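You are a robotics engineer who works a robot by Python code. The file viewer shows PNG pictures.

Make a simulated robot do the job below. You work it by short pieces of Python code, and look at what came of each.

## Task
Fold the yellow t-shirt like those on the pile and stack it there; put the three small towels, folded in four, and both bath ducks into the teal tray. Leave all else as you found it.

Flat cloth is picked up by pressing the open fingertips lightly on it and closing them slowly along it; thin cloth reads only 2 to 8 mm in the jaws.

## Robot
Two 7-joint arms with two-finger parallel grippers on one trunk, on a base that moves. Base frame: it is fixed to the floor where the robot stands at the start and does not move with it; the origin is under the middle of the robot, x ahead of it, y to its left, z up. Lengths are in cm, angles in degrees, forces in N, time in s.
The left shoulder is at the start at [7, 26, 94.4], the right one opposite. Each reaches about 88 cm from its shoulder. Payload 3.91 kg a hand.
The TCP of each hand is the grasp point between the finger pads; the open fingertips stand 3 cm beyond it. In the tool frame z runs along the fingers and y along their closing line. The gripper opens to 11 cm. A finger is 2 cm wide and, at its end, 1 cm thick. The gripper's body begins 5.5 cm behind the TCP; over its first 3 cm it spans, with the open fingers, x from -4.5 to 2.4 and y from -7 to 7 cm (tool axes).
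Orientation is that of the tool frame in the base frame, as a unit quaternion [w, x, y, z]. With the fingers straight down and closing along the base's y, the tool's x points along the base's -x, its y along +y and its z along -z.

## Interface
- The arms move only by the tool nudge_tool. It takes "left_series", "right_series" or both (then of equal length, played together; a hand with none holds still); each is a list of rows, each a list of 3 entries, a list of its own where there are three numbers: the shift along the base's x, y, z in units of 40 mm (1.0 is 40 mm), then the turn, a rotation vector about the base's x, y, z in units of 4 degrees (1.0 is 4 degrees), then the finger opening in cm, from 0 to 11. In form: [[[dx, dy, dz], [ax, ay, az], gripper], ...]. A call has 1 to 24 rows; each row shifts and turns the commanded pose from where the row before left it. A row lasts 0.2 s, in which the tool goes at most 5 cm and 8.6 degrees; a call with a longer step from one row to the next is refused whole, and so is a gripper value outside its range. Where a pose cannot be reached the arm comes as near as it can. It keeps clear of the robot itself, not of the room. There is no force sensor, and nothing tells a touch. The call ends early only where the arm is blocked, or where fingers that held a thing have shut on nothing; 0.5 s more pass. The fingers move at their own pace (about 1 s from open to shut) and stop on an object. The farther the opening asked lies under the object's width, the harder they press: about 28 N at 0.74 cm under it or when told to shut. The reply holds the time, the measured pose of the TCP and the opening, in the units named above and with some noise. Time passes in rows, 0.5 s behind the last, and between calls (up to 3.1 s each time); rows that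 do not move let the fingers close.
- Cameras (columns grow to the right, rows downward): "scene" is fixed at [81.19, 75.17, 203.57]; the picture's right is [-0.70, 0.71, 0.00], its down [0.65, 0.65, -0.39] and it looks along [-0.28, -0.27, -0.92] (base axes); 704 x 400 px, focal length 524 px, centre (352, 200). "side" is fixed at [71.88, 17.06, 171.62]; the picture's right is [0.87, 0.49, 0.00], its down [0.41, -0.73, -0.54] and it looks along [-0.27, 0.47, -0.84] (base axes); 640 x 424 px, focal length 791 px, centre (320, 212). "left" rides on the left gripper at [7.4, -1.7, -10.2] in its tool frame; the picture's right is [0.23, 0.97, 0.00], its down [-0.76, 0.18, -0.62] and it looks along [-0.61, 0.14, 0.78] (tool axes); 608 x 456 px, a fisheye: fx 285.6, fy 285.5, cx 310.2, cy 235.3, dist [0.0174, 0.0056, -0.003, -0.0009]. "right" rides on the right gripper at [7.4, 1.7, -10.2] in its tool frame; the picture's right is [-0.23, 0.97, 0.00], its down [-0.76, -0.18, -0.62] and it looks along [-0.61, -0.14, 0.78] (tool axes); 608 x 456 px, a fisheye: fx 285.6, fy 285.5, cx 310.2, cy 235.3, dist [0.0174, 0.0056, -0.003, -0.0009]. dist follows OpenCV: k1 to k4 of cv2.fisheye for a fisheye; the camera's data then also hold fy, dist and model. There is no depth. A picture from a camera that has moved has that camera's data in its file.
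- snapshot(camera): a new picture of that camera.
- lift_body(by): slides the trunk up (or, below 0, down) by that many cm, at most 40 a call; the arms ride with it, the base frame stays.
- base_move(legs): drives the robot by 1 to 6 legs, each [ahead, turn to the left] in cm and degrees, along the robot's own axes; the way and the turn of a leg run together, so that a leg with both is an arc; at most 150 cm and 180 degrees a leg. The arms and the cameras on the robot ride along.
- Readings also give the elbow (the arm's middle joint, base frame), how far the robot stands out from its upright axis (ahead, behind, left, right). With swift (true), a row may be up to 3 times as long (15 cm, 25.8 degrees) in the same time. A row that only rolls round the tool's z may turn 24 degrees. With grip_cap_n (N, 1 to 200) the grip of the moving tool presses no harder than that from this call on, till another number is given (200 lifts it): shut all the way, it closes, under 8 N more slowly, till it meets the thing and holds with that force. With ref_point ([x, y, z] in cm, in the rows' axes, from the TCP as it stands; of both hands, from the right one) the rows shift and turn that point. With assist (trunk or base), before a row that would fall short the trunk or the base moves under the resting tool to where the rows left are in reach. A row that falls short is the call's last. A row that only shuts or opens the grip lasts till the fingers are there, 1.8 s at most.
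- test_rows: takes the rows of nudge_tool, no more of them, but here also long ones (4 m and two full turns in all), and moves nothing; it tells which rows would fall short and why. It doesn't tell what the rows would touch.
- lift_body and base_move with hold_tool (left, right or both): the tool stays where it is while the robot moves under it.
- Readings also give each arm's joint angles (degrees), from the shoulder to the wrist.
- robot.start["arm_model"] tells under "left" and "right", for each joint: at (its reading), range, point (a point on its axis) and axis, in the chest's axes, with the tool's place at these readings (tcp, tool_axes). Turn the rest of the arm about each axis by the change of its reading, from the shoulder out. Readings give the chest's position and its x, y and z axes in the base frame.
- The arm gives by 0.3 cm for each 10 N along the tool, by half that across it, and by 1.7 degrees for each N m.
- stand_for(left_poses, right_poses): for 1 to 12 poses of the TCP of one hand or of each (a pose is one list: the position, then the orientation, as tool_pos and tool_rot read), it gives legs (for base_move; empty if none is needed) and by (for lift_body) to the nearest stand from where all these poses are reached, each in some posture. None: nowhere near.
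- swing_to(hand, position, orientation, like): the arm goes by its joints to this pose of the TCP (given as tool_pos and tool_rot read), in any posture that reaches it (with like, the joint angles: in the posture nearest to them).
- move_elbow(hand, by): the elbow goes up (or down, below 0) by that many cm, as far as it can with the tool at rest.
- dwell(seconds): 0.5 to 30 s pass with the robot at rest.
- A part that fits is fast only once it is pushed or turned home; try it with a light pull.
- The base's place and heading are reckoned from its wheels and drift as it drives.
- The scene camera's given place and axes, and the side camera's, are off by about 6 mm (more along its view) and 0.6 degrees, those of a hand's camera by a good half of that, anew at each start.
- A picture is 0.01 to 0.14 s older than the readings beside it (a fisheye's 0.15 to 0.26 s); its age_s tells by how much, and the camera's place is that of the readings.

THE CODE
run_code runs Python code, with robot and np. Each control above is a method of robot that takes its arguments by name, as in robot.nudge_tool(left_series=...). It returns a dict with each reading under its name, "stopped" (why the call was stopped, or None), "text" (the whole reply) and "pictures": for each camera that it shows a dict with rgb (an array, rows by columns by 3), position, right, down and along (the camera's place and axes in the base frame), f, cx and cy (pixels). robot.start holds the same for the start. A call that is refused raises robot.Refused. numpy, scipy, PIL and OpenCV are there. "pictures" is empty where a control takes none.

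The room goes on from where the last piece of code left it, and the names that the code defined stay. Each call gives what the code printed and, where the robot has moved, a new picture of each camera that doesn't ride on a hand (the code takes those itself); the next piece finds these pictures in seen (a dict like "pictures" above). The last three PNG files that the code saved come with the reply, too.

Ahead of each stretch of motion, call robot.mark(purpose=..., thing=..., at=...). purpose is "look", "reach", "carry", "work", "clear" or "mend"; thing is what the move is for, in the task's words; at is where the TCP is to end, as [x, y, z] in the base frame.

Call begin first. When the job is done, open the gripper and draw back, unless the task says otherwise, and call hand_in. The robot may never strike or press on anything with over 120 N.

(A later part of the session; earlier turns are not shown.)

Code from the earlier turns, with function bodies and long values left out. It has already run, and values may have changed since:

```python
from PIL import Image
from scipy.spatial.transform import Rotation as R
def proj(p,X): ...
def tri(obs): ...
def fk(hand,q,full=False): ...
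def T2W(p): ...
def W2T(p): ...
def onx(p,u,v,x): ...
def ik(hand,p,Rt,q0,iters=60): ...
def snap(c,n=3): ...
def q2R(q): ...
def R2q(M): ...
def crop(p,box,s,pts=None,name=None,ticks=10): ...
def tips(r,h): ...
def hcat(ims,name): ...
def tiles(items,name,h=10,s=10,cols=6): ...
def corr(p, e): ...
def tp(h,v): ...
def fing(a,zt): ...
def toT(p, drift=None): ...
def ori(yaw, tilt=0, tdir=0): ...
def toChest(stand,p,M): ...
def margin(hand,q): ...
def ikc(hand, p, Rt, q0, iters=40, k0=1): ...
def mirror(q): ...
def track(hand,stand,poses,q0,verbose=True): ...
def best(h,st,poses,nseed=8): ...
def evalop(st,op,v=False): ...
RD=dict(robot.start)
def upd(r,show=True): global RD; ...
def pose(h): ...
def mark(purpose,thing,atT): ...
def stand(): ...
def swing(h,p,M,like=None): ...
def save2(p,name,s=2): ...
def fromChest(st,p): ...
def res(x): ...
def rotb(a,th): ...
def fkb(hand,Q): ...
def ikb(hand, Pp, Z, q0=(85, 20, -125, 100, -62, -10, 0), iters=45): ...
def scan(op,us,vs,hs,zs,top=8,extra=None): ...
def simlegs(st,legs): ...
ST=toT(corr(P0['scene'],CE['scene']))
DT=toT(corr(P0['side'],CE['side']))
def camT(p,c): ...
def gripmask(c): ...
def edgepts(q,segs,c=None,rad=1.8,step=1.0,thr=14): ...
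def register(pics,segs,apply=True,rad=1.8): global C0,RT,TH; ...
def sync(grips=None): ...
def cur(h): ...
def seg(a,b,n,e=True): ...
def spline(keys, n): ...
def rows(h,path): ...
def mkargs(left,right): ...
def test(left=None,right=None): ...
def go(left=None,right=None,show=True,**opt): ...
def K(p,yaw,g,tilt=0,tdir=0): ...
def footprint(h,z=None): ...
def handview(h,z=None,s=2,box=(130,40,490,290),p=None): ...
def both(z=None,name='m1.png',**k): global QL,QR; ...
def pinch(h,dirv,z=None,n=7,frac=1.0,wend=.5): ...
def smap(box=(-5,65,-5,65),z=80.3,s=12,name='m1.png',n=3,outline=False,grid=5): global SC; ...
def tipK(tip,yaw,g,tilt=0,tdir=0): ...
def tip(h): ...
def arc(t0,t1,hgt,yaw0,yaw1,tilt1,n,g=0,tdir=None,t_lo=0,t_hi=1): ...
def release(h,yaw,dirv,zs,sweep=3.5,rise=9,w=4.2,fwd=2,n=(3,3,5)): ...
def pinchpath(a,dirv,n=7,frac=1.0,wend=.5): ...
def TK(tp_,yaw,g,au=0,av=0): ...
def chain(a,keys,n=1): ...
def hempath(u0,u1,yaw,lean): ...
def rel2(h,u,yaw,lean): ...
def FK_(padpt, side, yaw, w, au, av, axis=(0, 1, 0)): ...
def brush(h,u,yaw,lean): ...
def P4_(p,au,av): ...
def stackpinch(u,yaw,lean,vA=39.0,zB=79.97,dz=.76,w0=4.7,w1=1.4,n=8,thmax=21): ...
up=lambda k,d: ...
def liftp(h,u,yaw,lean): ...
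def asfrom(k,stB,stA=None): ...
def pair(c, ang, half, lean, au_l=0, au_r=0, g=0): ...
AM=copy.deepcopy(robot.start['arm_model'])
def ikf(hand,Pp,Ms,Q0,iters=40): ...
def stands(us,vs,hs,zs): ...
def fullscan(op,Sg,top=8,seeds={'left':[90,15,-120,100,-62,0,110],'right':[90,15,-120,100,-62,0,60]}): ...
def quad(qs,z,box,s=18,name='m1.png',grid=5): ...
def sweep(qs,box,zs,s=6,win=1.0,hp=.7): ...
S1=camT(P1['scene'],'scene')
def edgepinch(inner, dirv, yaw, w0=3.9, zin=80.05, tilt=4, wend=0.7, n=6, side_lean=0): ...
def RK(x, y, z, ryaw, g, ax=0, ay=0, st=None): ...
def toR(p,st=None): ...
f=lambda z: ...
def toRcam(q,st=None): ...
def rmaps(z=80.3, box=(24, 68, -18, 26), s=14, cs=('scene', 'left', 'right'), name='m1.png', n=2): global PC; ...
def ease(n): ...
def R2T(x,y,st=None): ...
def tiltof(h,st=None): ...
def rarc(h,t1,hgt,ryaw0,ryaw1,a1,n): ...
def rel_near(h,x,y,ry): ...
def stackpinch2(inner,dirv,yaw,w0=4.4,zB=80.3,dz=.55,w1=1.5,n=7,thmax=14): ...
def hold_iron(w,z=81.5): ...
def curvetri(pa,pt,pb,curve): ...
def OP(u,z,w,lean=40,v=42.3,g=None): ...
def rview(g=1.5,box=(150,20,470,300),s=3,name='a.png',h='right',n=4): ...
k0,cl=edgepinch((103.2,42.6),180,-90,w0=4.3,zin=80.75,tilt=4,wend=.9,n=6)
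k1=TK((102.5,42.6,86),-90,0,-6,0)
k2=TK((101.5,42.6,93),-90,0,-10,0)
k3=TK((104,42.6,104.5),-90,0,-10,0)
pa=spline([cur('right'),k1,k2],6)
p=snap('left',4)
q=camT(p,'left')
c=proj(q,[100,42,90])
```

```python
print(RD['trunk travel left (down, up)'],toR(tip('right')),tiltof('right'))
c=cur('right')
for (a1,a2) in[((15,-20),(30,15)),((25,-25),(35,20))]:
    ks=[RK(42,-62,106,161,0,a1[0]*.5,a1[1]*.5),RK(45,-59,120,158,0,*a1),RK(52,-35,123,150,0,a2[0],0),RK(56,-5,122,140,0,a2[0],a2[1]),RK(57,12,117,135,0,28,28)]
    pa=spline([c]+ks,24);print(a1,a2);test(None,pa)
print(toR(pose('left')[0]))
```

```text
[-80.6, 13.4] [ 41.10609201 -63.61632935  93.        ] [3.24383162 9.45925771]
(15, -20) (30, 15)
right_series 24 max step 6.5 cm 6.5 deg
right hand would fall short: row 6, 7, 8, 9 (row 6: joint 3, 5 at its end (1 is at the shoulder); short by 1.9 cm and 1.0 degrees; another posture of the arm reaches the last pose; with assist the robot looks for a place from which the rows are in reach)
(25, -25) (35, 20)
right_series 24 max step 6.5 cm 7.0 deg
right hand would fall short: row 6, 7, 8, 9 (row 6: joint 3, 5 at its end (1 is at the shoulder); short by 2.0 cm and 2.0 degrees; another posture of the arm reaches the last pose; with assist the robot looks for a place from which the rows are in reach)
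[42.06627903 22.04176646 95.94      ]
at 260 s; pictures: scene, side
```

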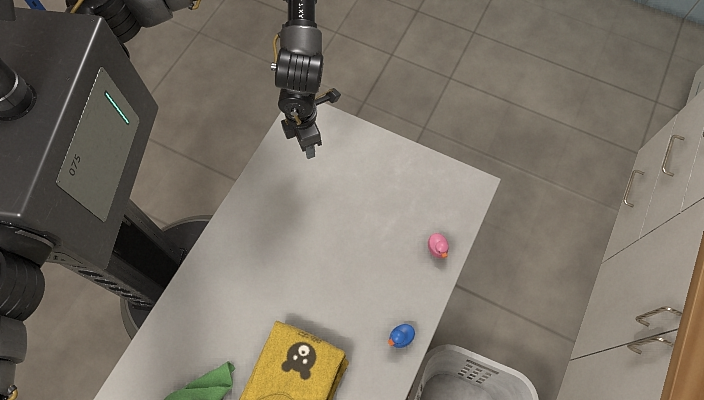

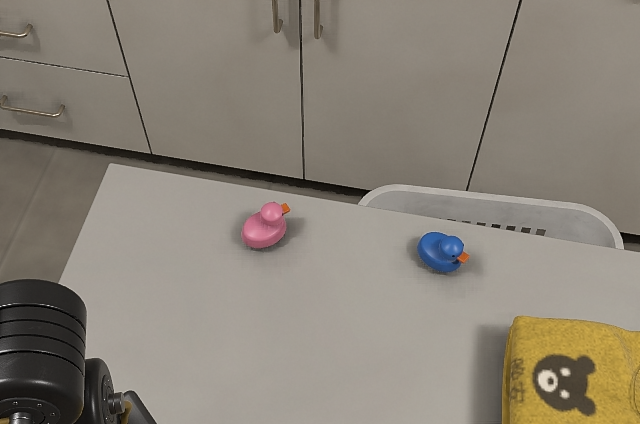

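```python
def okpath(left,right):
    r=robot.test_rows(**mkargs(left,right));t=r['text'];return 'OK' if 'every row' in t else t[:170]
import itertools
for ry in(161,140,120):
  for a in[(0,25),(15,25),(-15,25),(25,10)]:
    ks=[RK(42,-62,106,(161+ry)/2,0,a[0]*.6,a[1]*.7),RK(45,-58,121,ry,0,*a)]
    print(ry,a,okpath(None,spline([c]+ks,10)))
```

```text
161 (0, 25) right hand would fall short: row 6, 7, 8, 9, 10 (row 6: joint 3, 5 at its end (1 is at the shoulder); short by 2.0 cm and 1.0 degrees; another posture of the arm reaches 
161 (15, 25) right hand would fall short: row 7, 8, 9 (row 7: joint 3, 5 at its end (1 is at the shoulder); short by 1.9 cm and 1.0 degrees; another posture of the arm reaches the las
161 (-15, 25) right hand would fall short: row 5, 6, 7, 8, 9, 10 (row 5: joint 3, 5 at its end (1 is at the shoulder); short by 2.0 cm and 2.0 degrees; another posture of the arm reach
161 (25, 10) right hand would fall short: row 6, 7, 8 (row 6: joint 3, 5 at its end (1 is at the shoulder); short by 1.9 cm and 1.0 degrees; another posture of the arm reaches the las
140 (0, 25) right hand would fall short: row 6, 7, 8, 9, 10 (row 6: joint 3, 5 at its end (1 is at the shoulder); short by 2.0 cm and 2.0 degrees; another posture of the arm reaches 
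140 (15, 25) right hand would fall short: row 7, 8, 9 (row 7: joint 3, 5 at its end (1 is at the shoulder); short by 2.0 cm and 2.0 degrees; another posture of the arm reaches the las
140 (-15, 25) right hand would fall short: row 5, 6, 7, 8, 9, 10 (row 5: joint 3, 5 at its end (1 is at the shoulder); short by 2.0 cm and 3.0 degrees; another posture of the arm reach
140 (25, 10) right hand would fall short: row 6, 7, 8 (row 6: joint 3, 5 at its end (1 is at the shoulder); short by 1.9 cm and 2.0 degrees; another posture of the arm reaches the las
120 (0, 25) right hand would fall short: row 6, 7, 8, 9, 10 (row 6: joint 3, 5 at its end (1 is at the shoulder); short by 2.0 cm and 3.0 degrees; another posture of the arm reaches 
120 (15, 25) right hand would fall short: row 7, 8, 9 (row 7: joint 3, 5 at its end (1 is at the shoulder); short by 1.9 cm and 3.0 degrees; another posture of the arm reaches the las
120 (-15, 25) right hand would fall short: row 5, 6, 7, 8, 9, 10 (row 5: joint 3, 5 at its end (1 is at the shoulder); short by 1.0 cm and 2.0 degrees; another posture of the arm reach
120 (25, 10) right hand would fall short: row 6, 7, 8 (row 6: joint 3, 5 at its end (1 is at the shoulder); short by 1.9 cm and 3.0 degrees; another posture of the arm reaches the las
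at 260 s; pictures: scene, side
```

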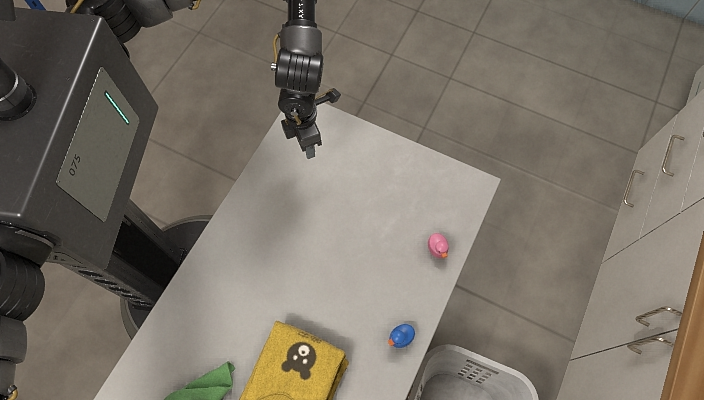

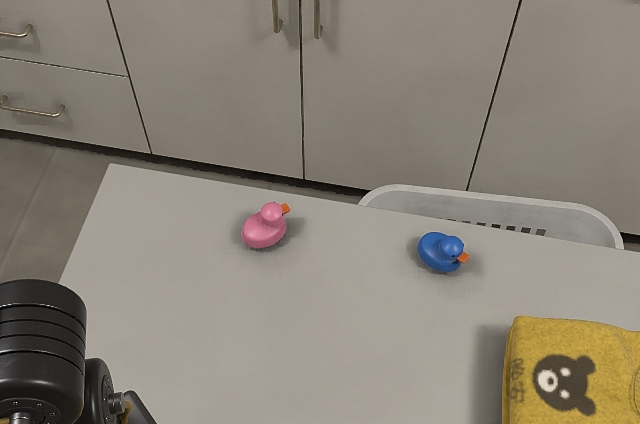

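```python
for a in[(40,0),(45,-15),(40,15),(55,-20)]:
  for f in(.6,.8):
    ks=[RK(43,-62,106,155,0,a[0]*f,a[1]*f),RK(47,-57,121,150,0,*a)]
    print(a,f,okpath(None,spline([c]+ks,10)))
print([j['range'] for j in robot.start['arm_model']['right']['joints']] if 'joints' in robot.start['arm_model']['right'] else robot.start['arm_model']['right'])
```

```text
(40, 0) 0.6 OK
(40, 0) 0.8 OK
(45, -15) 0.6 OK
(45, -15) 0.8 OK
(40, 15) 0.6 OK
(40, 15) 0.8 OK
(55, -20) 0.6 OK
(55, -20) 0.8 OK
{'at': [153.66, -4.8, -94.07, 95.97, -65.43, 61.19, -157.07], 'range': [[-66.0, 170.0], [-23.0, 147.0], [-147.0, 147.0], [2.0, 144.0], [-84.0, 84.0], [-115.0, 115.0], [-172.0, 172.0]], 'point': [[6.99, -18.8, 0.0], [6.99, -26.04, 0.0], [12.01, -25.09, 10.14], [23.8, -19.79, 33.47], [24.71, 3.53, 31.58], [30.97, 6.19, 27.86], [30.98, 6.2, 22.36]], 'axis': [[0.0, -1.0, -0.0002], [0.8963, 0.0001, -0.4435], [0.442, 0.0835, 0.8931], [-0.8966, 0.0706, 0.4371], [0.4423, 0.1865, 0.8772], [-0.3906, 0.9205, 0.0012], [0.0015, 0.002, -1.0]], 'slides': [False, False, False, False, False, False, False], 'tcp': [31.0, 6.23, 8.86], 'tool_axes': [[-1.0, -0.0011, -0.0015], [-0.0011, 1.0, 0.002], [0.0015, 0.002, -1.0]]}
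at 260 s; pictures: scene, side
```

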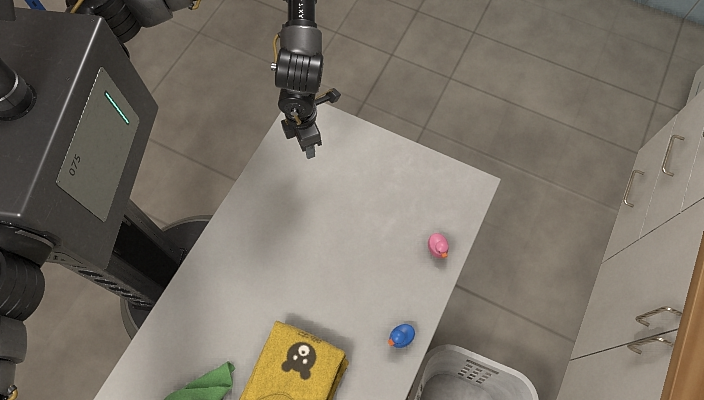

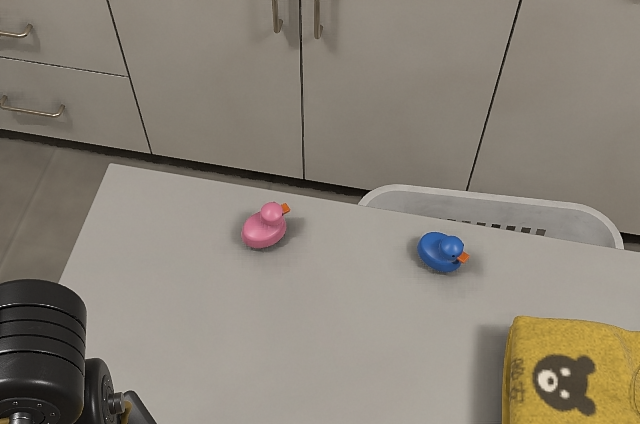

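```python
ks=[RK(42,-62.5,106,155,0,24,3),RK(45,-59,122,150,0,40,0)]
pa=spline([cur('right')]+ks,10)
k2=[RK(52,-35,124,146,0,40,5),RK(56,-8,122,140,0,36,18),RK(57,12,116,135,0,28,28)]
pb=spline([ks[-1]]+k2,22)
print(okpath(None,pa),okpath(None,spline([cur('right')]+ks+k2,24)))
mark('mend','blue towel',ks[-1][0])
r=go(None,pa+[pa[-1]])
PT13=rview(1.3,(100,20,520,400),2)
p=snap('left',4);q=camT(p,'left');c=proj(q,tip('right')-[0,0,15]);print(c)
crop(p,(int(c[0]-70),int(c[1]-70),int(c[0]+70),int(c[1]+70)),5,name='b.png')
```

```text
OK right hand would fall short: row 17, 18, 19, 20, 21, 22, 23, 24 (row 17: joint 2 at its end (1 is at the shoulder); short by 3.2 cm and 2.0 degrees; another posture of th
left [20.21 15.71 95.96] yaw -41.2 z [ 0.  0. -1.] w 4.42 [96, 32, -116, 123, -67, -8, 28]
right [ 96.56  42.91 124.25] yaw -108.1 z [-0.22  0.61 -0.76] w 0.43 [83, 95, -49, 113, -83, 1, -40]
t 262.6 base [ 54.7 -16.9] 108.9 chest z 129.96 out [50.0, 28.0, 51.0, 71.0] stopped None
   right meas-cmd [ 0.06 -0.06 -0.05] rot [0.1 0.3 0.2]
[567.44521531 435.75889574]
at 264 s; pictures: scene, side, a.png, b.png
```

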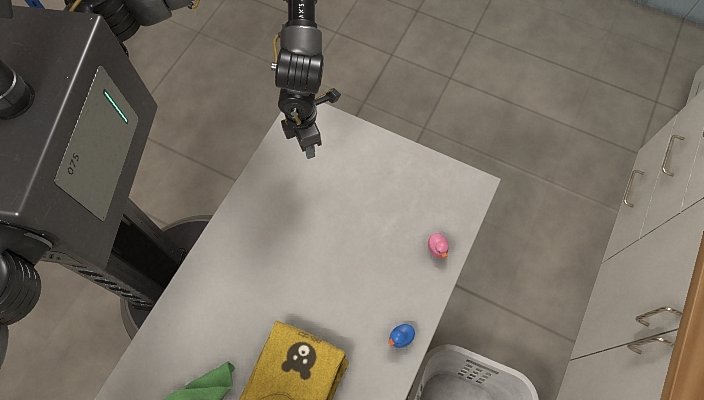

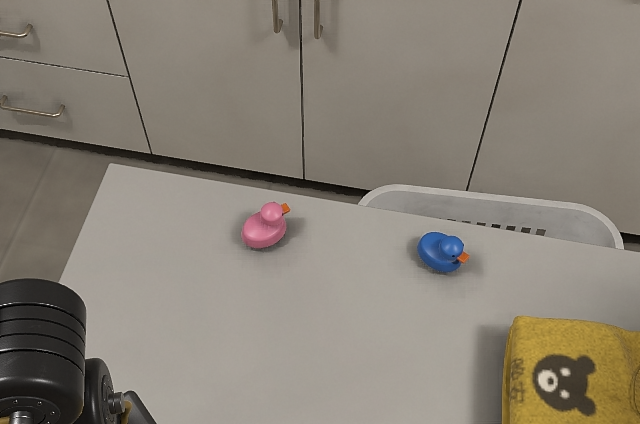

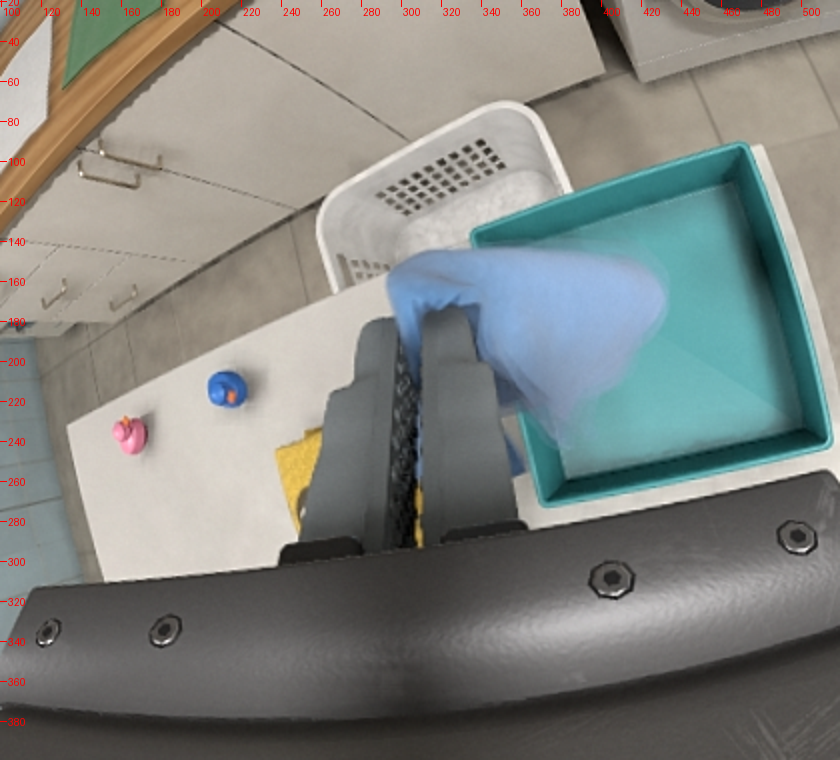

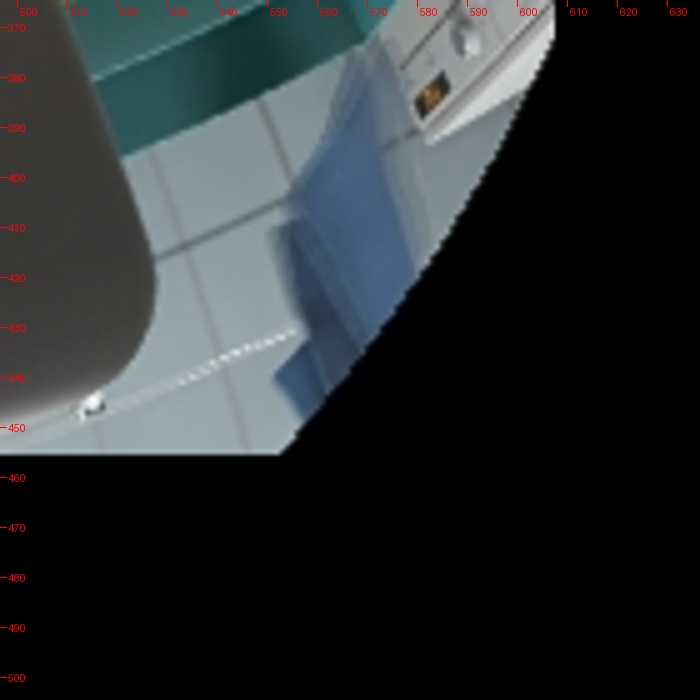

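```python
c=cur('right')
for nm,k2 in{'a':[RK(52,-35,123,146,0,40,8),RK(56,-8,121,140,0,34,25),RK(57,12,115,135,0,28,35)],
 'b':[RK(52,-35,123,146,0,35,15),RK(56,-8,121,140,0,28,35),RK(57,12,115,135,0,25,42)],
 'c':[RK(54,-35,123,146,0,30,10),RK(58,-10,121,140,0,25,25),RK(58,8,115,135,0,22,30)],
 'd':[RK(54,-35,123,146,0,25,15),RK(58,-10,121,140,0,18,30),RK(58,10,115,135,0,15,38)]}.items():
    print(nm,okpath(None,spline([c]+k2,22)))
```

```text
a right hand would fall short: row 15, 16, 17, 18, 19, 20, 21, 22 (row 15: joint 1, 2 at its end (1 is at the shoulder); short by 3.5 cm and 2.0 degrees; another posture of
b right hand would fall short: row 16, 17, 18, 19, 20, 21, 22 (row 16: joint 1, 2 at its end (1 is at the shoulder); short by 2.7 cm and 1.0 degrees; another posture of the
c right hand would fall short: row 15, 16, 17, 18, 19, 20, 21, 22 (row 15: joint 1, 2 at its end (1 is at the shoulder); short by 1.1 cm and 1.0 degrees; another posture of
d right hand would fall short: row 15, 16, 17, 18, 19, 20, 21, 22 (row 15: joint 1, 2 at its end (1 is at the shoulder); short by 1.1 cm and 1.0 degrees; another posture of
at 267 s; pictures: scene, side
```

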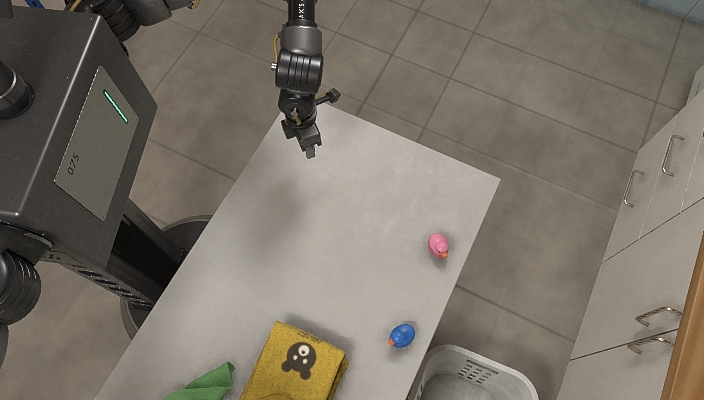

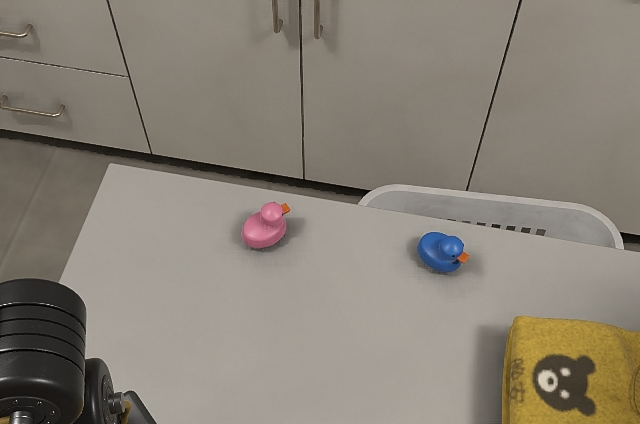

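```python
c=cur('right')
for a in[(30,15),(15,15),(10,25),(0,20)]:
  for ry in(160,195):
    k2=[RK(54,-36,123,(150+ry)/2,0,(40+a[0])/2,a[1]/2),RK(59,-11,116,ry,0,*a)]
    k3=[RK(55,-7,104,ry,0,a[0]*.8,a[1]),RK(46,0,91,ry,0,a[0]*.5,15),RK(37,8,82,ry,0,5,12)]
    print(a,ry,okpath(None,spline([c]+k2,12)+spline([k2[-1]]+k3,12)))
```

```text
(30, 15) 160 right hand would fall short: row 11, 12, 13, 14, 15, 16, 17, 18, 19, 20, 21, 22, 23, 24 (row 11: joint 1, 2 at its end (1 is at the shoulder); short by 2.3 cm and 1.0 deg
(30, 15) 195 right hand would fall short: row 11, 12, 13, 14, 15, 16, 17, 18, 19, 20, 21, 22, 23, 24 (row 11: joint 1, 2 at its end (1 is at the shoulder); short by 2.2 cm and 2.0 deg
(15, 15) 160 right hand would fall short: row 10, 11, 12, 13, 14, 15, 16, 17, 18, 19, 20, 21, 22, 23, 24 (row 10: joint 1, 2 at its end (1 is at the shoulder); short by 1.4 cm and 1.0
(15, 15) 195 right hand would fall short: row 10, 11, 12, 13, 14, 15, 16, 17, 18, 19, 20, 21, 22, 23, 24 (row 10: joint 1, 2 at its end (1 is at the shoulder); short by 1.1 cm and 1.0
(10, 25) 160 right hand would fall short: row 11, 12, 13, 14, 15, 16, 17, 18, 19, 20, 21, 22, 23, 24 (row 11: joint 1, 2 at its end (1 is at the shoulder); short by 0.9 cm and 1.0 deg
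(10, 25) 195 right hand would fall short: row 11, 12, 13, 14, 15, 16, 17, 18, 19, 20, 21, 22, 23, 24 (row 11: joint 1, 2 at its end (1 is at the shoulder); short by 0.8 cm and 1.0 deg
(0, 20) 160 right hand would fall short: row 10, 11, 12, 13, 14, 15, 16, 17, 18, 19, 20, 21, 22, 23, 24 (row 10: joint 1, 2 at its end (1 is at the shoulder); short by 3.4 cm and 3.0
(0, 20) 195 right hand would fall short: row 10, 11, 12, 13, 14, 15, 16, 17, 18, 19, 20, 21, 22, 23, 24 (row 10: joint 1, 2 at its end (1 is at the shoulder); short by 3.0 cm and 3.0
at 270 s; pictures: scene, side
```

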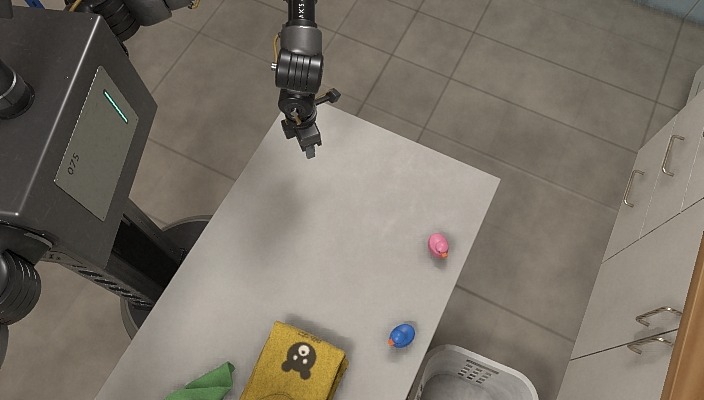

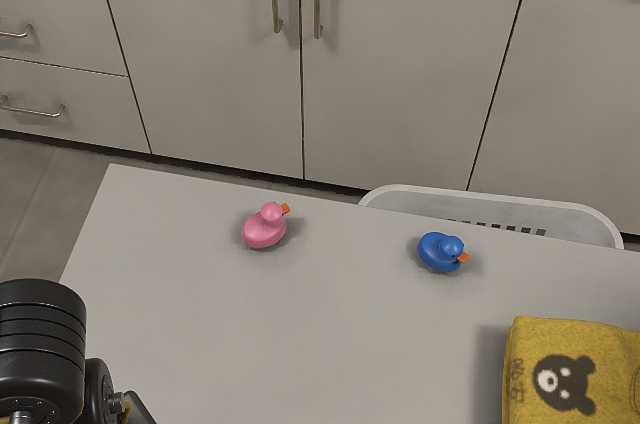

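```python
def chestpose(k,st=None):
    st=st or stand();Rz=R.from_euler('z',st[2],degrees=True).as_matrix();return Rz.T@(k[0]-[st[0],st[1],st[3]]),Rz.T@k[1]
RNG=np.array(AM['right']['range'])
def postures(h,k,n=60,st=None):
    p,M=chestpose(k,st);rng=np.random.default_rng(0);out=[];RG=np.array(AM[h]['range'])
    for i in range(n):
        q0=RG[:,0]+(RG[:,1]-RG[:,0])*rng.uniform(.1,.9,7);q,e=ik(h,p,M,q0)
        if e<.1: out.append((np.minimum(q-RG[:,0],RG[:,1]-q).min(),q,fk(h,q,True)[2][3]))
    out.sort(key=lambda a:-a[0]);return out
print(fk('right',RD['right_joint angles'],True)[2].round(0),chestpose(cur('right'))[0].round(1))
for k,nm in[(cur('right'),'now'),(RK(54,-36,123,155,0,35,8),'mid'),(RK(59,-11,116,160,0,30,15),'end'),(RK(57,12,115,135,0,28,35),'left')]:
    print(nm)
    o=postures('right',k);o.sort(key=lambda a:a[2][2])
    for m,q,e in o[::max(1,len(o)//6)]: print('  ',round(m),q.round(),e.round())
```

```text
[[  7. -19.   0.]
 [  7. -26.  -0.]
 [  6. -37.   0.]
 [  7. -64.   2.]
 [ 26. -59.  15.]
 [ 31. -59.   9.]
 [ 34. -59.   5.]] [ 43.1 -59.   -5.7]
now
   2 [ 73.  95. -40. 113. -82.   1. -40.] [  6. -64.   3.]
   2 [ 73.  95. -40. 113. -82.   1. -40.] [  6. -64.   3.]
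   27 [ 24. 120. -26. 116. -39.   9. -32.] [  2. -59.  18.]
   7 [138.  15.  99. 114.  77.   2.  -9.] [ 31. -39.  26.]
   2 [ -1. 145. -44. 117.   8.  12. -22.] [ 10. -50.  30.]
   2 [ -1. 145. -45. 117.   9.  11. -22.] [ 10. -50.  30.]
mid
   2 [118.  63. -87. 122. -82.  -1.  -4.] [ 25. -58.  10.]
   2 [118.  63. -87. 122. -82.  -1.  -4.] [ 25. -58.  10.]
   2 [119.  63. -88. 122. -82.  -1.  -4.] [ 25. -58.  10.]
   19 [-40. 120.  60. 123. -65.   1.  -3.] [ 22. -58.  15.]
   2 [131. -18. 106. 122.  82.  -1.  14.] [ 35. -17.  24.]
   2 [-15. 145.   6. 124. -20.   5.   3.] [ 18. -47.  29.]
   10 [151.  -6. 137. 123.  48.   3.  11.] [ 27. -24.  32.]
end
   2 [100.  28. -80. 111. -82. -14.  13.] [ 41. -41.   7.]
   2 [100.  28. -81. 111. -82. -14.  13.] [ 41. -41.   7.]
   3 [101.  28. -81. 111. -81. -14.  13.] [ 41. -41.   7.]
   6 [103.  28. -85. 112. -78. -13.  13.] [ 41. -41.   8.]
   14 [110.  28. -95. 112. -70. -11.  15.] [ 40. -41.  11.]
   30 [ 121.   26. -114.  114.  -54.   -7.   18.] [ 38. -40.  17.]
   5 [ 137.   14. -142.  115.  -26.   -3.   25.] [ 34. -33.  25.]
left
   2 [  47.  -21.  -39.   99.   59. -111. -137.] [ 34. -11. -22.]
   2 [  47.  -21.  -39.   99.   59. -111. -137.] [ 34. -11. -22.]
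   4 [ 82.   3. -62.  96. -80. -32.  34.] [ 45. -25.  -4.]
   7 [ 84.   4. -65.  97. -77. -30.  35.] [ 45. -26.  -3.]
   17 [ 91.   7. -77.  98. -67. -25.  39.] [ 45. -27.   1.]
   25 [ 98.   7. -86. 100. -59. -21.  43.] [ 45. -28.   5.]
   26 [ 118.    3. -117.  102.  -30.  -12.   56.] [ 41. -25.  17.]
   18 [ 126.   -2. -129.  103.  -18.  -10.   62.] [ 39. -22.  20.]
at 270 s; pictures: none, as the robot has not moved
```

```python
q0=np.array(RD['right_joint angles'],float)
for k,seed in[(RK(57,12,117,135,0,28,35),[108,5,-100,101,-45,-17,48]),(RK(57,14,117,135,0,28,35),[112,5,-108,101,-40,-15,50])]:
    p,M=chestpose(k);q1,e=ik('right',p,M,seed);print(q1.round(),e)
    for t in np.linspace(0,1,9):
        pp,MM=fk('right',q0+(q1-q0)*t);print('  ',(pp+3*MM[:,2]+[0,0,stand()[3]]).round(0),MM[:,2].round(2))
```

```text
[109.   7. -99. 101. -47. -14.  50.] 0.0016502115066944945
   [ 45. -59. 122.] [ 0.65  0.01 -0.76]
   [ 52. -51. 121.] [ 0.66  0.14 -0.74]
   [ 58. -43. 121.] [ 0.65  0.26 -0.72]
   [ 62. -33. 121.] [ 0.62  0.35 -0.7 ]
   [ 64. -23. 121.] [ 0.58  0.43 -0.69]
   [ 64. -13. 121.] [ 0.54  0.49 -0.69]
   [ 63.  -4. 120.] [ 0.5   0.52 -0.69]
   [ 60.   5. 119.] [ 0.46  0.54 -0.7 ]
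   [ 57.  12. 117.] [ 0.44  0.55 -0.71]
[ 113.    3. -106.   98.  -41.  -12.   53.] 0.0019025613166878108
   [ 45. -59. 122.] [ 0.65  0.01 -0.76]
   [ 53. -51. 121.] [ 0.66  0.15 -0.73]
   [ 58. -42. 121.] [ 0.65  0.28 -0.71]
   [ 62. -31. 121.] [ 0.62  0.38 -0.69]
   [ 64. -21. 121.] [ 0.57  0.46 -0.68]
   [ 64. -11. 121.] [ 0.53  0.51 -0.68]
   [ 63.  -1. 121.] [ 0.49  0.54 -0.68]
   [ 60.   7. 119.] [ 0.46  0.55 -0.7 ]
   [ 57.  14. 117.] [ 0.44  0.55 -0.71]
at 270 s; pictures: none, as the robot has not moved
```

```python
k=RK(57,13,117.5,135,0,28,35);p,M=chestpose(k);q1,e=ik('right',p,M,[109,7,-99,101,-47,-14,50])
mark('mend','blue towel',k[0])
r=swing('right',k[0],k[1],q1);sync()
print(toR(tip('right')))
S1={c:snap(c,1) for c in('scene','side','left','right')}
hcat([crop(S1['scene'],(250,80,520,400),3),crop(S1['side'],(0,0,480,424),2)],'a.png')
hcat([Image.fromarray(S1['left']['rgb']),Image.fromarray(S1['right']['rgb'])],'b.png')
```

```text
Traceback (most recent call last):
  File "code131", line 3, in <module>
    r=swing('right',k[0],k[1],q1);sync()
  File "code17", line 18, in swing
    return upd(robot.swing_to(hand=h,position=[float(a) for a in T2W(p)],orientation=R2q(RT@M),**kw))
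               ~~~~~~~~~~~~~~^^^^^^^^^^^^^^^^^^^^^^^^^^^^^^^^^^^^^^^^^^^^^^^^^^^^^^^^^^^^^^^^^^^^^^^
Refused: it found no way there; nothing moved
at 270 s; pictures: scene, side
```

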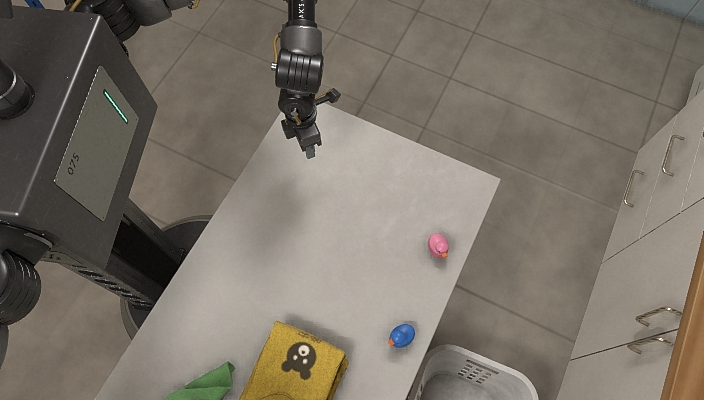

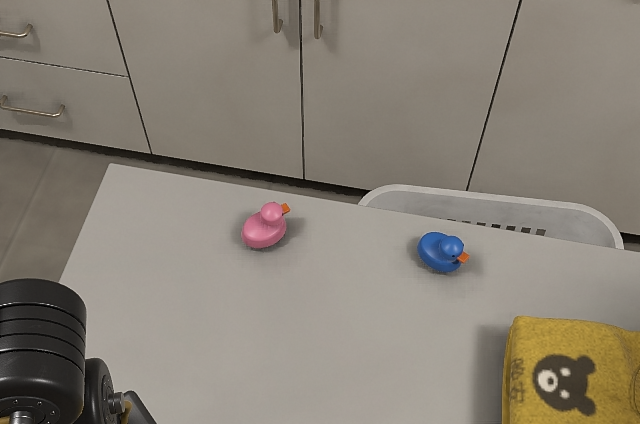

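```python
def fromchestpose(p,M,g,st=None):
    st=st or stand();Rz=R.from_euler('z',st[2],degrees=True).as_matrix();return (Rz@p+[st[0],st[1],st[3]],Rz@M,g)
def trap(n,a=.2):
    t=np.arange(1,n+1)/n;v=np.minimum(np.minimum((t-.5/n)/a,(1-t+.5/n)/a),1);v=.15+.85*v;return np.cumsum(v)/v.sum()
def jarc(h,k1,seed,n,g=None):
    q0=np.array(RD[h+'_joint angles'],float);p,M=chestpose(k1);q1,e=ik(h,p,M,seed);c=cur(h)
    a=fromchestpose(*fk(h,q0),0);b=fromchestpose(*fk(h,q1),0);out=[]
    ra=R.from_matrix(c[1]@a[1].T).as_rotvec()
    for t in trap(n):
        k=fromchestpose(*fk(h,q0+(q1-q0)*t),c[2]+(k1[2]-c[2])*t)
        out.append((k[0]+(c[0]-a[0])*(1-t)+(k1[0]-b[0])*t,R.from_rotvec(ra*(1-t)).as_matrix()@k[1],k[2]))
    return out
pa=jarc('right',k,q1,22);r=test(None,pa)
```

```text
right_series 22 max step 4.5 cm 3.9 deg
every row is in reach
at 270 s; pictures: scene, side
```

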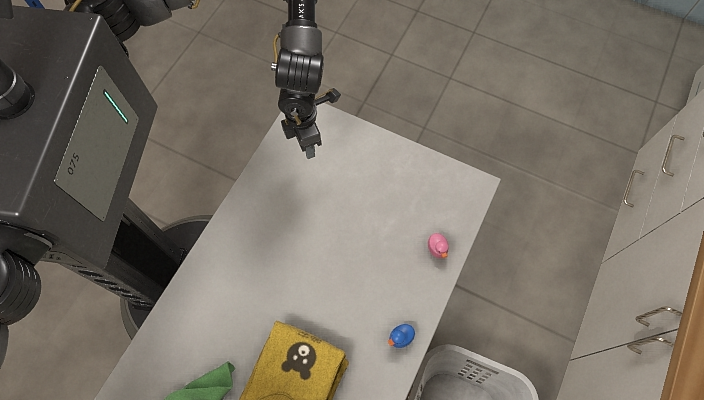

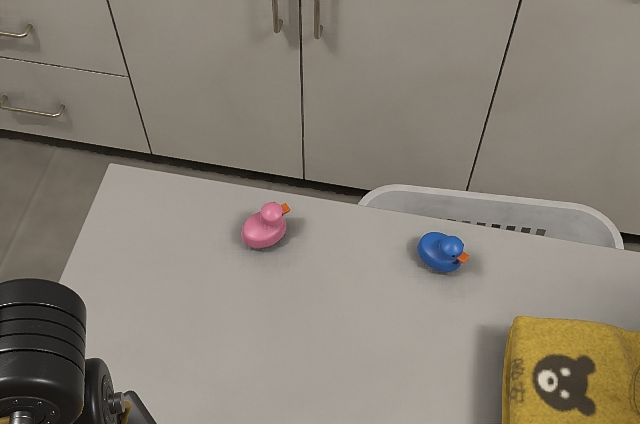

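```python
mark('mend','blue towel',k[0])
r=go(None,pa+[pa[-1]])
print(toR(tip('right')))
S1={c:snap(c,1) for c in('scene','side','left','right')}
hcat([crop(S1['scene'],(250,80,520,400),3),crop(S1['side'],(0,0,480,424),2)],'a.png')
hcat([Image.fromarray(S1['left']['rgb']),Image.fromarray(S1['right']['rgb'])],'b.png')
```

```text
left [20.17 15.7  95.94] yaw -41.2 z [ 0.  0. -1.] w 4.42 [95, 32, -116, 123, -68, -8, 28]
right [ 25.87  31.97 119.6 ] yaw -114.4 z [-0.67  0.24 -0.71] w 0.4 [94, 5, -76, 97, -68, -23, 41]
t 274.8 base [ 54.7 -16.9] 108.9 chest z 130.06 out [58.0, 28.0, 51.0, 33.0] stopped None
   right meas-cmd [ 0.01 -0.1  -0.03] rot [ 0.1  0.3 -0.2]
[ 57.00006132  13.00003219 117.50004984]
at 275 s; pictures: scene, side, a.png, b.png
```

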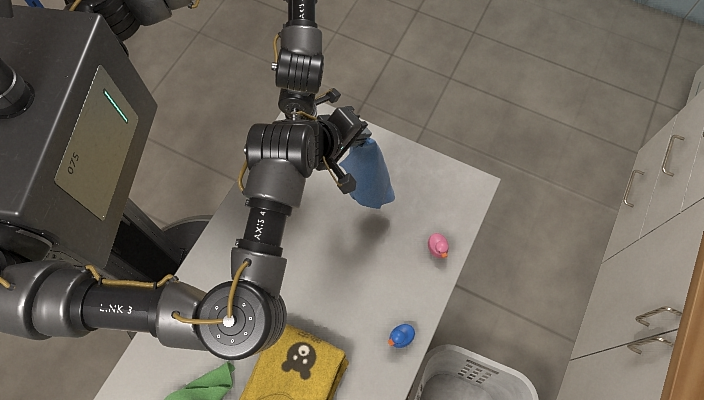

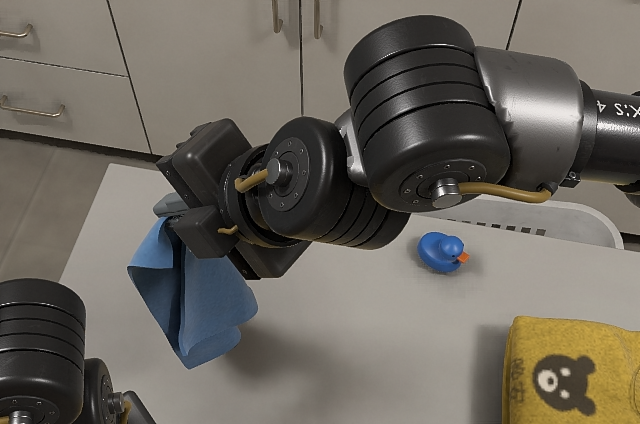

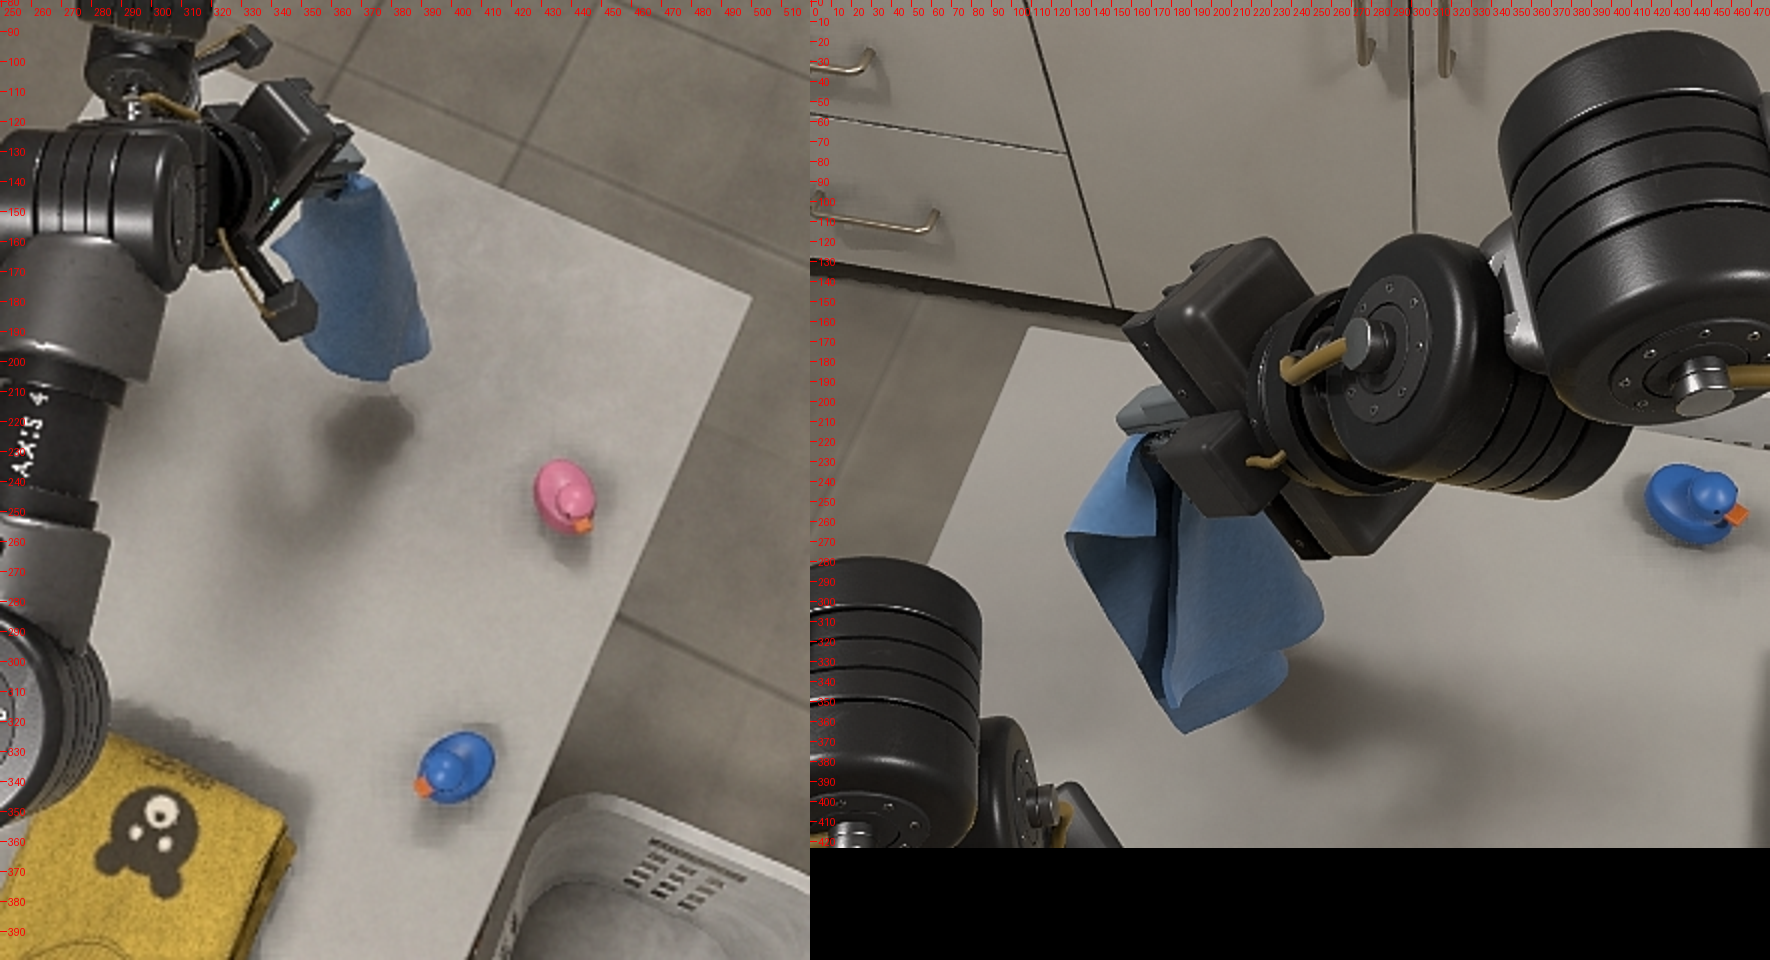

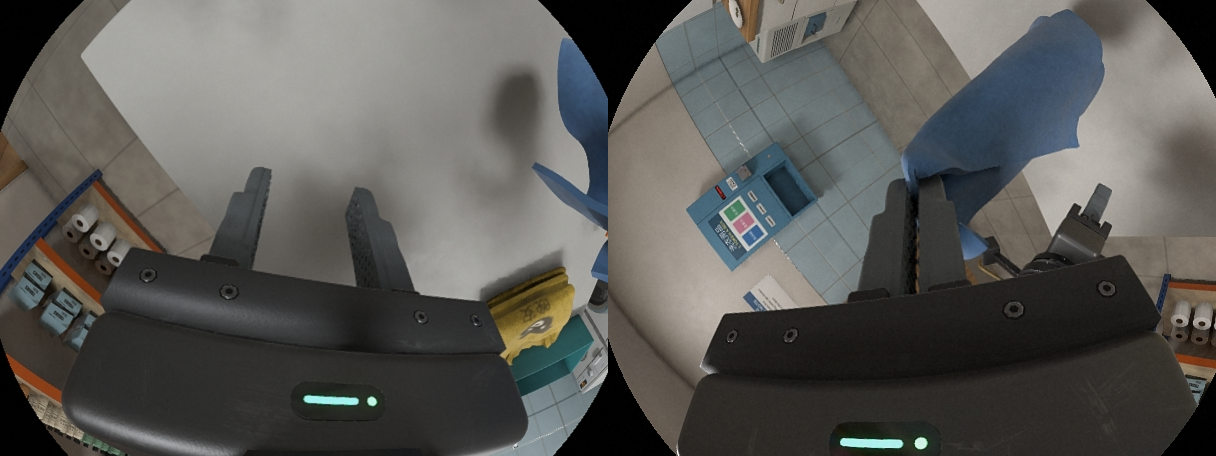

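```python
S1={c:snap(c,2) for c in('scene','side','left','right')}
def br(p,g): return dict(p,rgb=np.clip(p['rgb'].astype(float)*g,0,255).astype(np.uint8))
hcat([crop(br(S1['scene'],1.4),(320,120,410,230),8),crop(br(S1['side'],1.5),(110,190,280,390),5)],'a.png')
hcat([crop(br(S1['left'],1.4),(500,10,608,300),3,ticks=20),crop(br(S1['right'],1.4),(270,0,520,280),3,ticks=20)],'b.png')
T1={c:camT(S1[c],c) for c in S1}
```

```text
at 276 s; pictures: a.png, b.png
```

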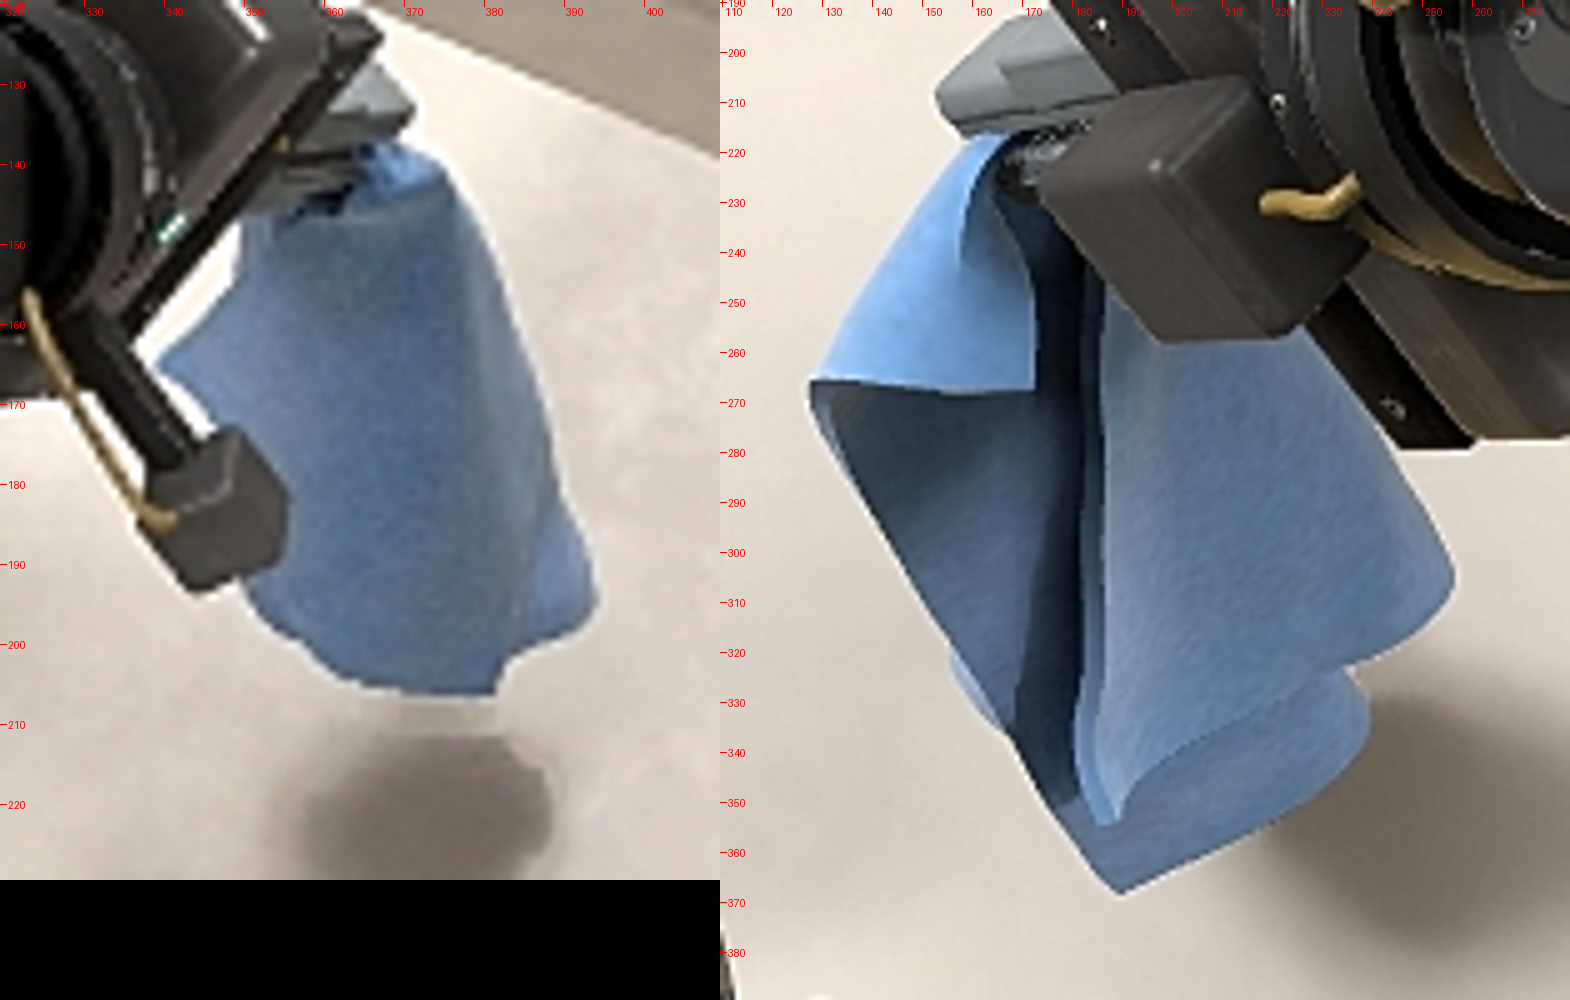

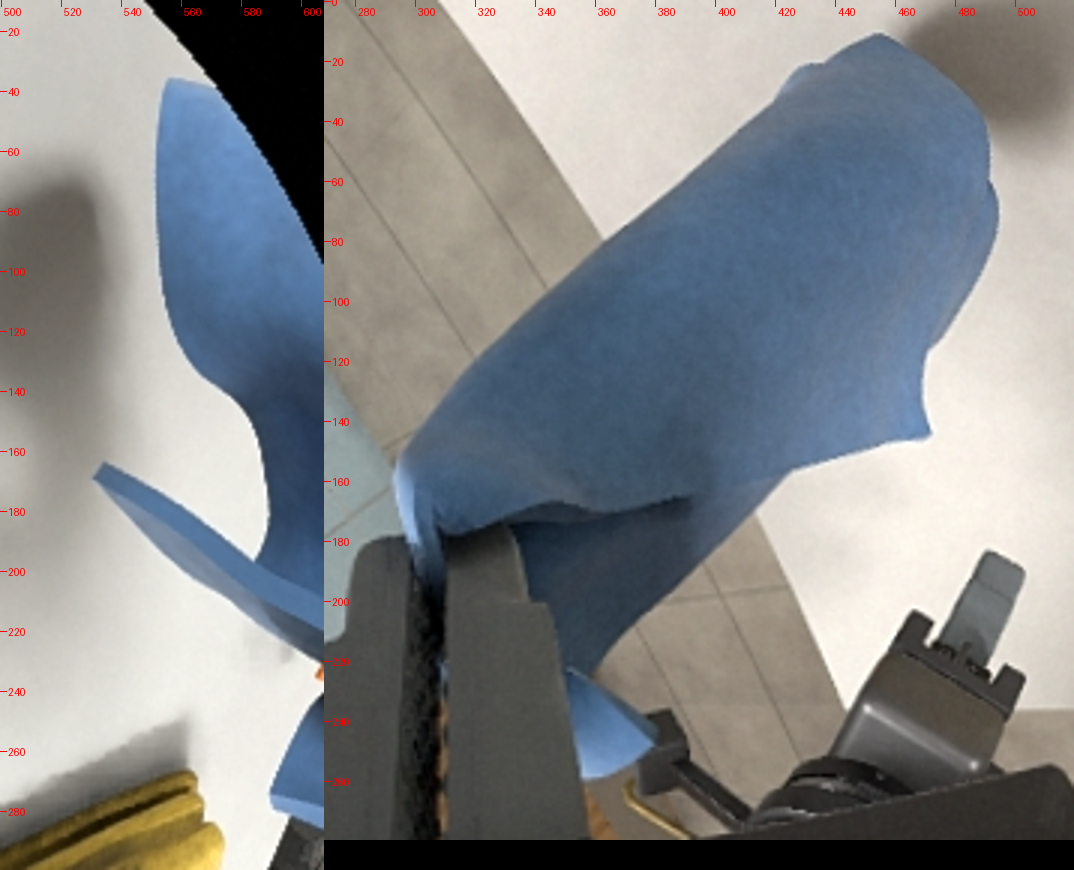

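```python
def triR(obs): X,e=tri(obs);return toR(X).round(1),e
print('B (end of held edge)',triR([(T1['side'],188,354),(T1['right'],471,145),(T1['scene'],339,165)]),triR([(T1['side'],188,354),(T1['left'],590,276)]))
print('D (adjacent to short corner)',triR([(T1['side'],189,368),(T1['left'],533,166)]))
print('C',triR([(T1['scene'],394,195),(T1['left'],556,36)]),triR([(T1['side'],157,325),(T1['left'],556,36)]))
print('A short',triR([(T1['side'],172,267),(T1['right'],381,247)]))
print('lobe',triR([(T1['side'],256,305),(T1['scene'],380,206),(T1['right'],454,11)]))
print('side cam',toR(DT['position']).round(),'scene',toR(ST['position']).round())
```

```text
B (end of held edge) (array([ 51.5,  13.8, 101.5]), [0.14, 0.28, 0.15]) (array([ 51.4,  13.8, 101. ]), [0.18, 0.18])
D (adjacent to short corner) (array([53. , 14.6, 93.9]), [0.09, 0.09])
C (array([64.7, 15.3, 85.4]), [0.12, 0.12]) (array([60.3, 18.3, 90.6]), [0.23, 0.23])
A short (array([ 52.5,  13. , 116.7]), [0.05, 0.05])
lobe (array([61.2,  8.2, 93. ]), [1.69, 0.56, 1.15])
side cam [ 21.   6. 172.] scene [ 62. -37. 204.]
at 276 s; pictures: none, as the robot has not moved
```

```python
S1={c:snap(c,3) for c in('scene','side','left','right')};T1={c:camT(S1[c],c) for c in S1}
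hcat([crop(br(S1['scene'],1.4),(330,135,400,215),9),crop(br(S1['side'],1.7),(150,250,265,380),6),crop(br(S1['right'],1.6),(370,0,510,190),4)],'a.png')
def ctri(pa,pt,pb,curve):
    (X,e),c=curvetri(pa,pt,pb,curve);return toR(X).round(1),e[0],c
held_side=[(188,354),(182,345),(182,300),(183,250)]
for pt in[(455,147),(440,152),(425,157),(400,163)]: print('held',ctri(T1['right'],pt,T1['side'],held_side))
side_side=[(188,354),(191,348),(196,342),(215,332),(233,323),(250,314),(256,305)]
for pt in[(469,130),(471,118),(482,98),(491,70),(490,48),(475,25)]: print('side',ctri(T1['right'],pt,T1['side'],side_side))
```

```text
held (array([ 52.7,  13.9, 104.2]), 0.01, array([182., 330.]))
held (array([ 53.4,  13.5, 106.9]), 0.01, array([182., 310.]))
held (array([ 54.1,  13.1, 109.1]), 0.0, array([182., 292.]))
held (array([ 55. ,  12.7, 111.9]), 0.01, array([183., 267.]))
side (array([ 52.6,  13.7, 100.5]), 0.19, array([191., 348.]))
side (array([53.2, 13.7, 98.7]), 0.02, array([191., 348.]))
side (array([ 54.1,  11. , 100. ]), 0.01, array([217., 331.]))
side (array([55.4,  8.8, 99.2]), 0.0, array([238., 320.]))
side (array([56.8,  8.1, 96.8]), 0.0, array([245., 316.]))
side (array([60.2,  9.6, 88.7]), 0.0, array([235., 322.]))
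at 276 s; pictures: a.png
```

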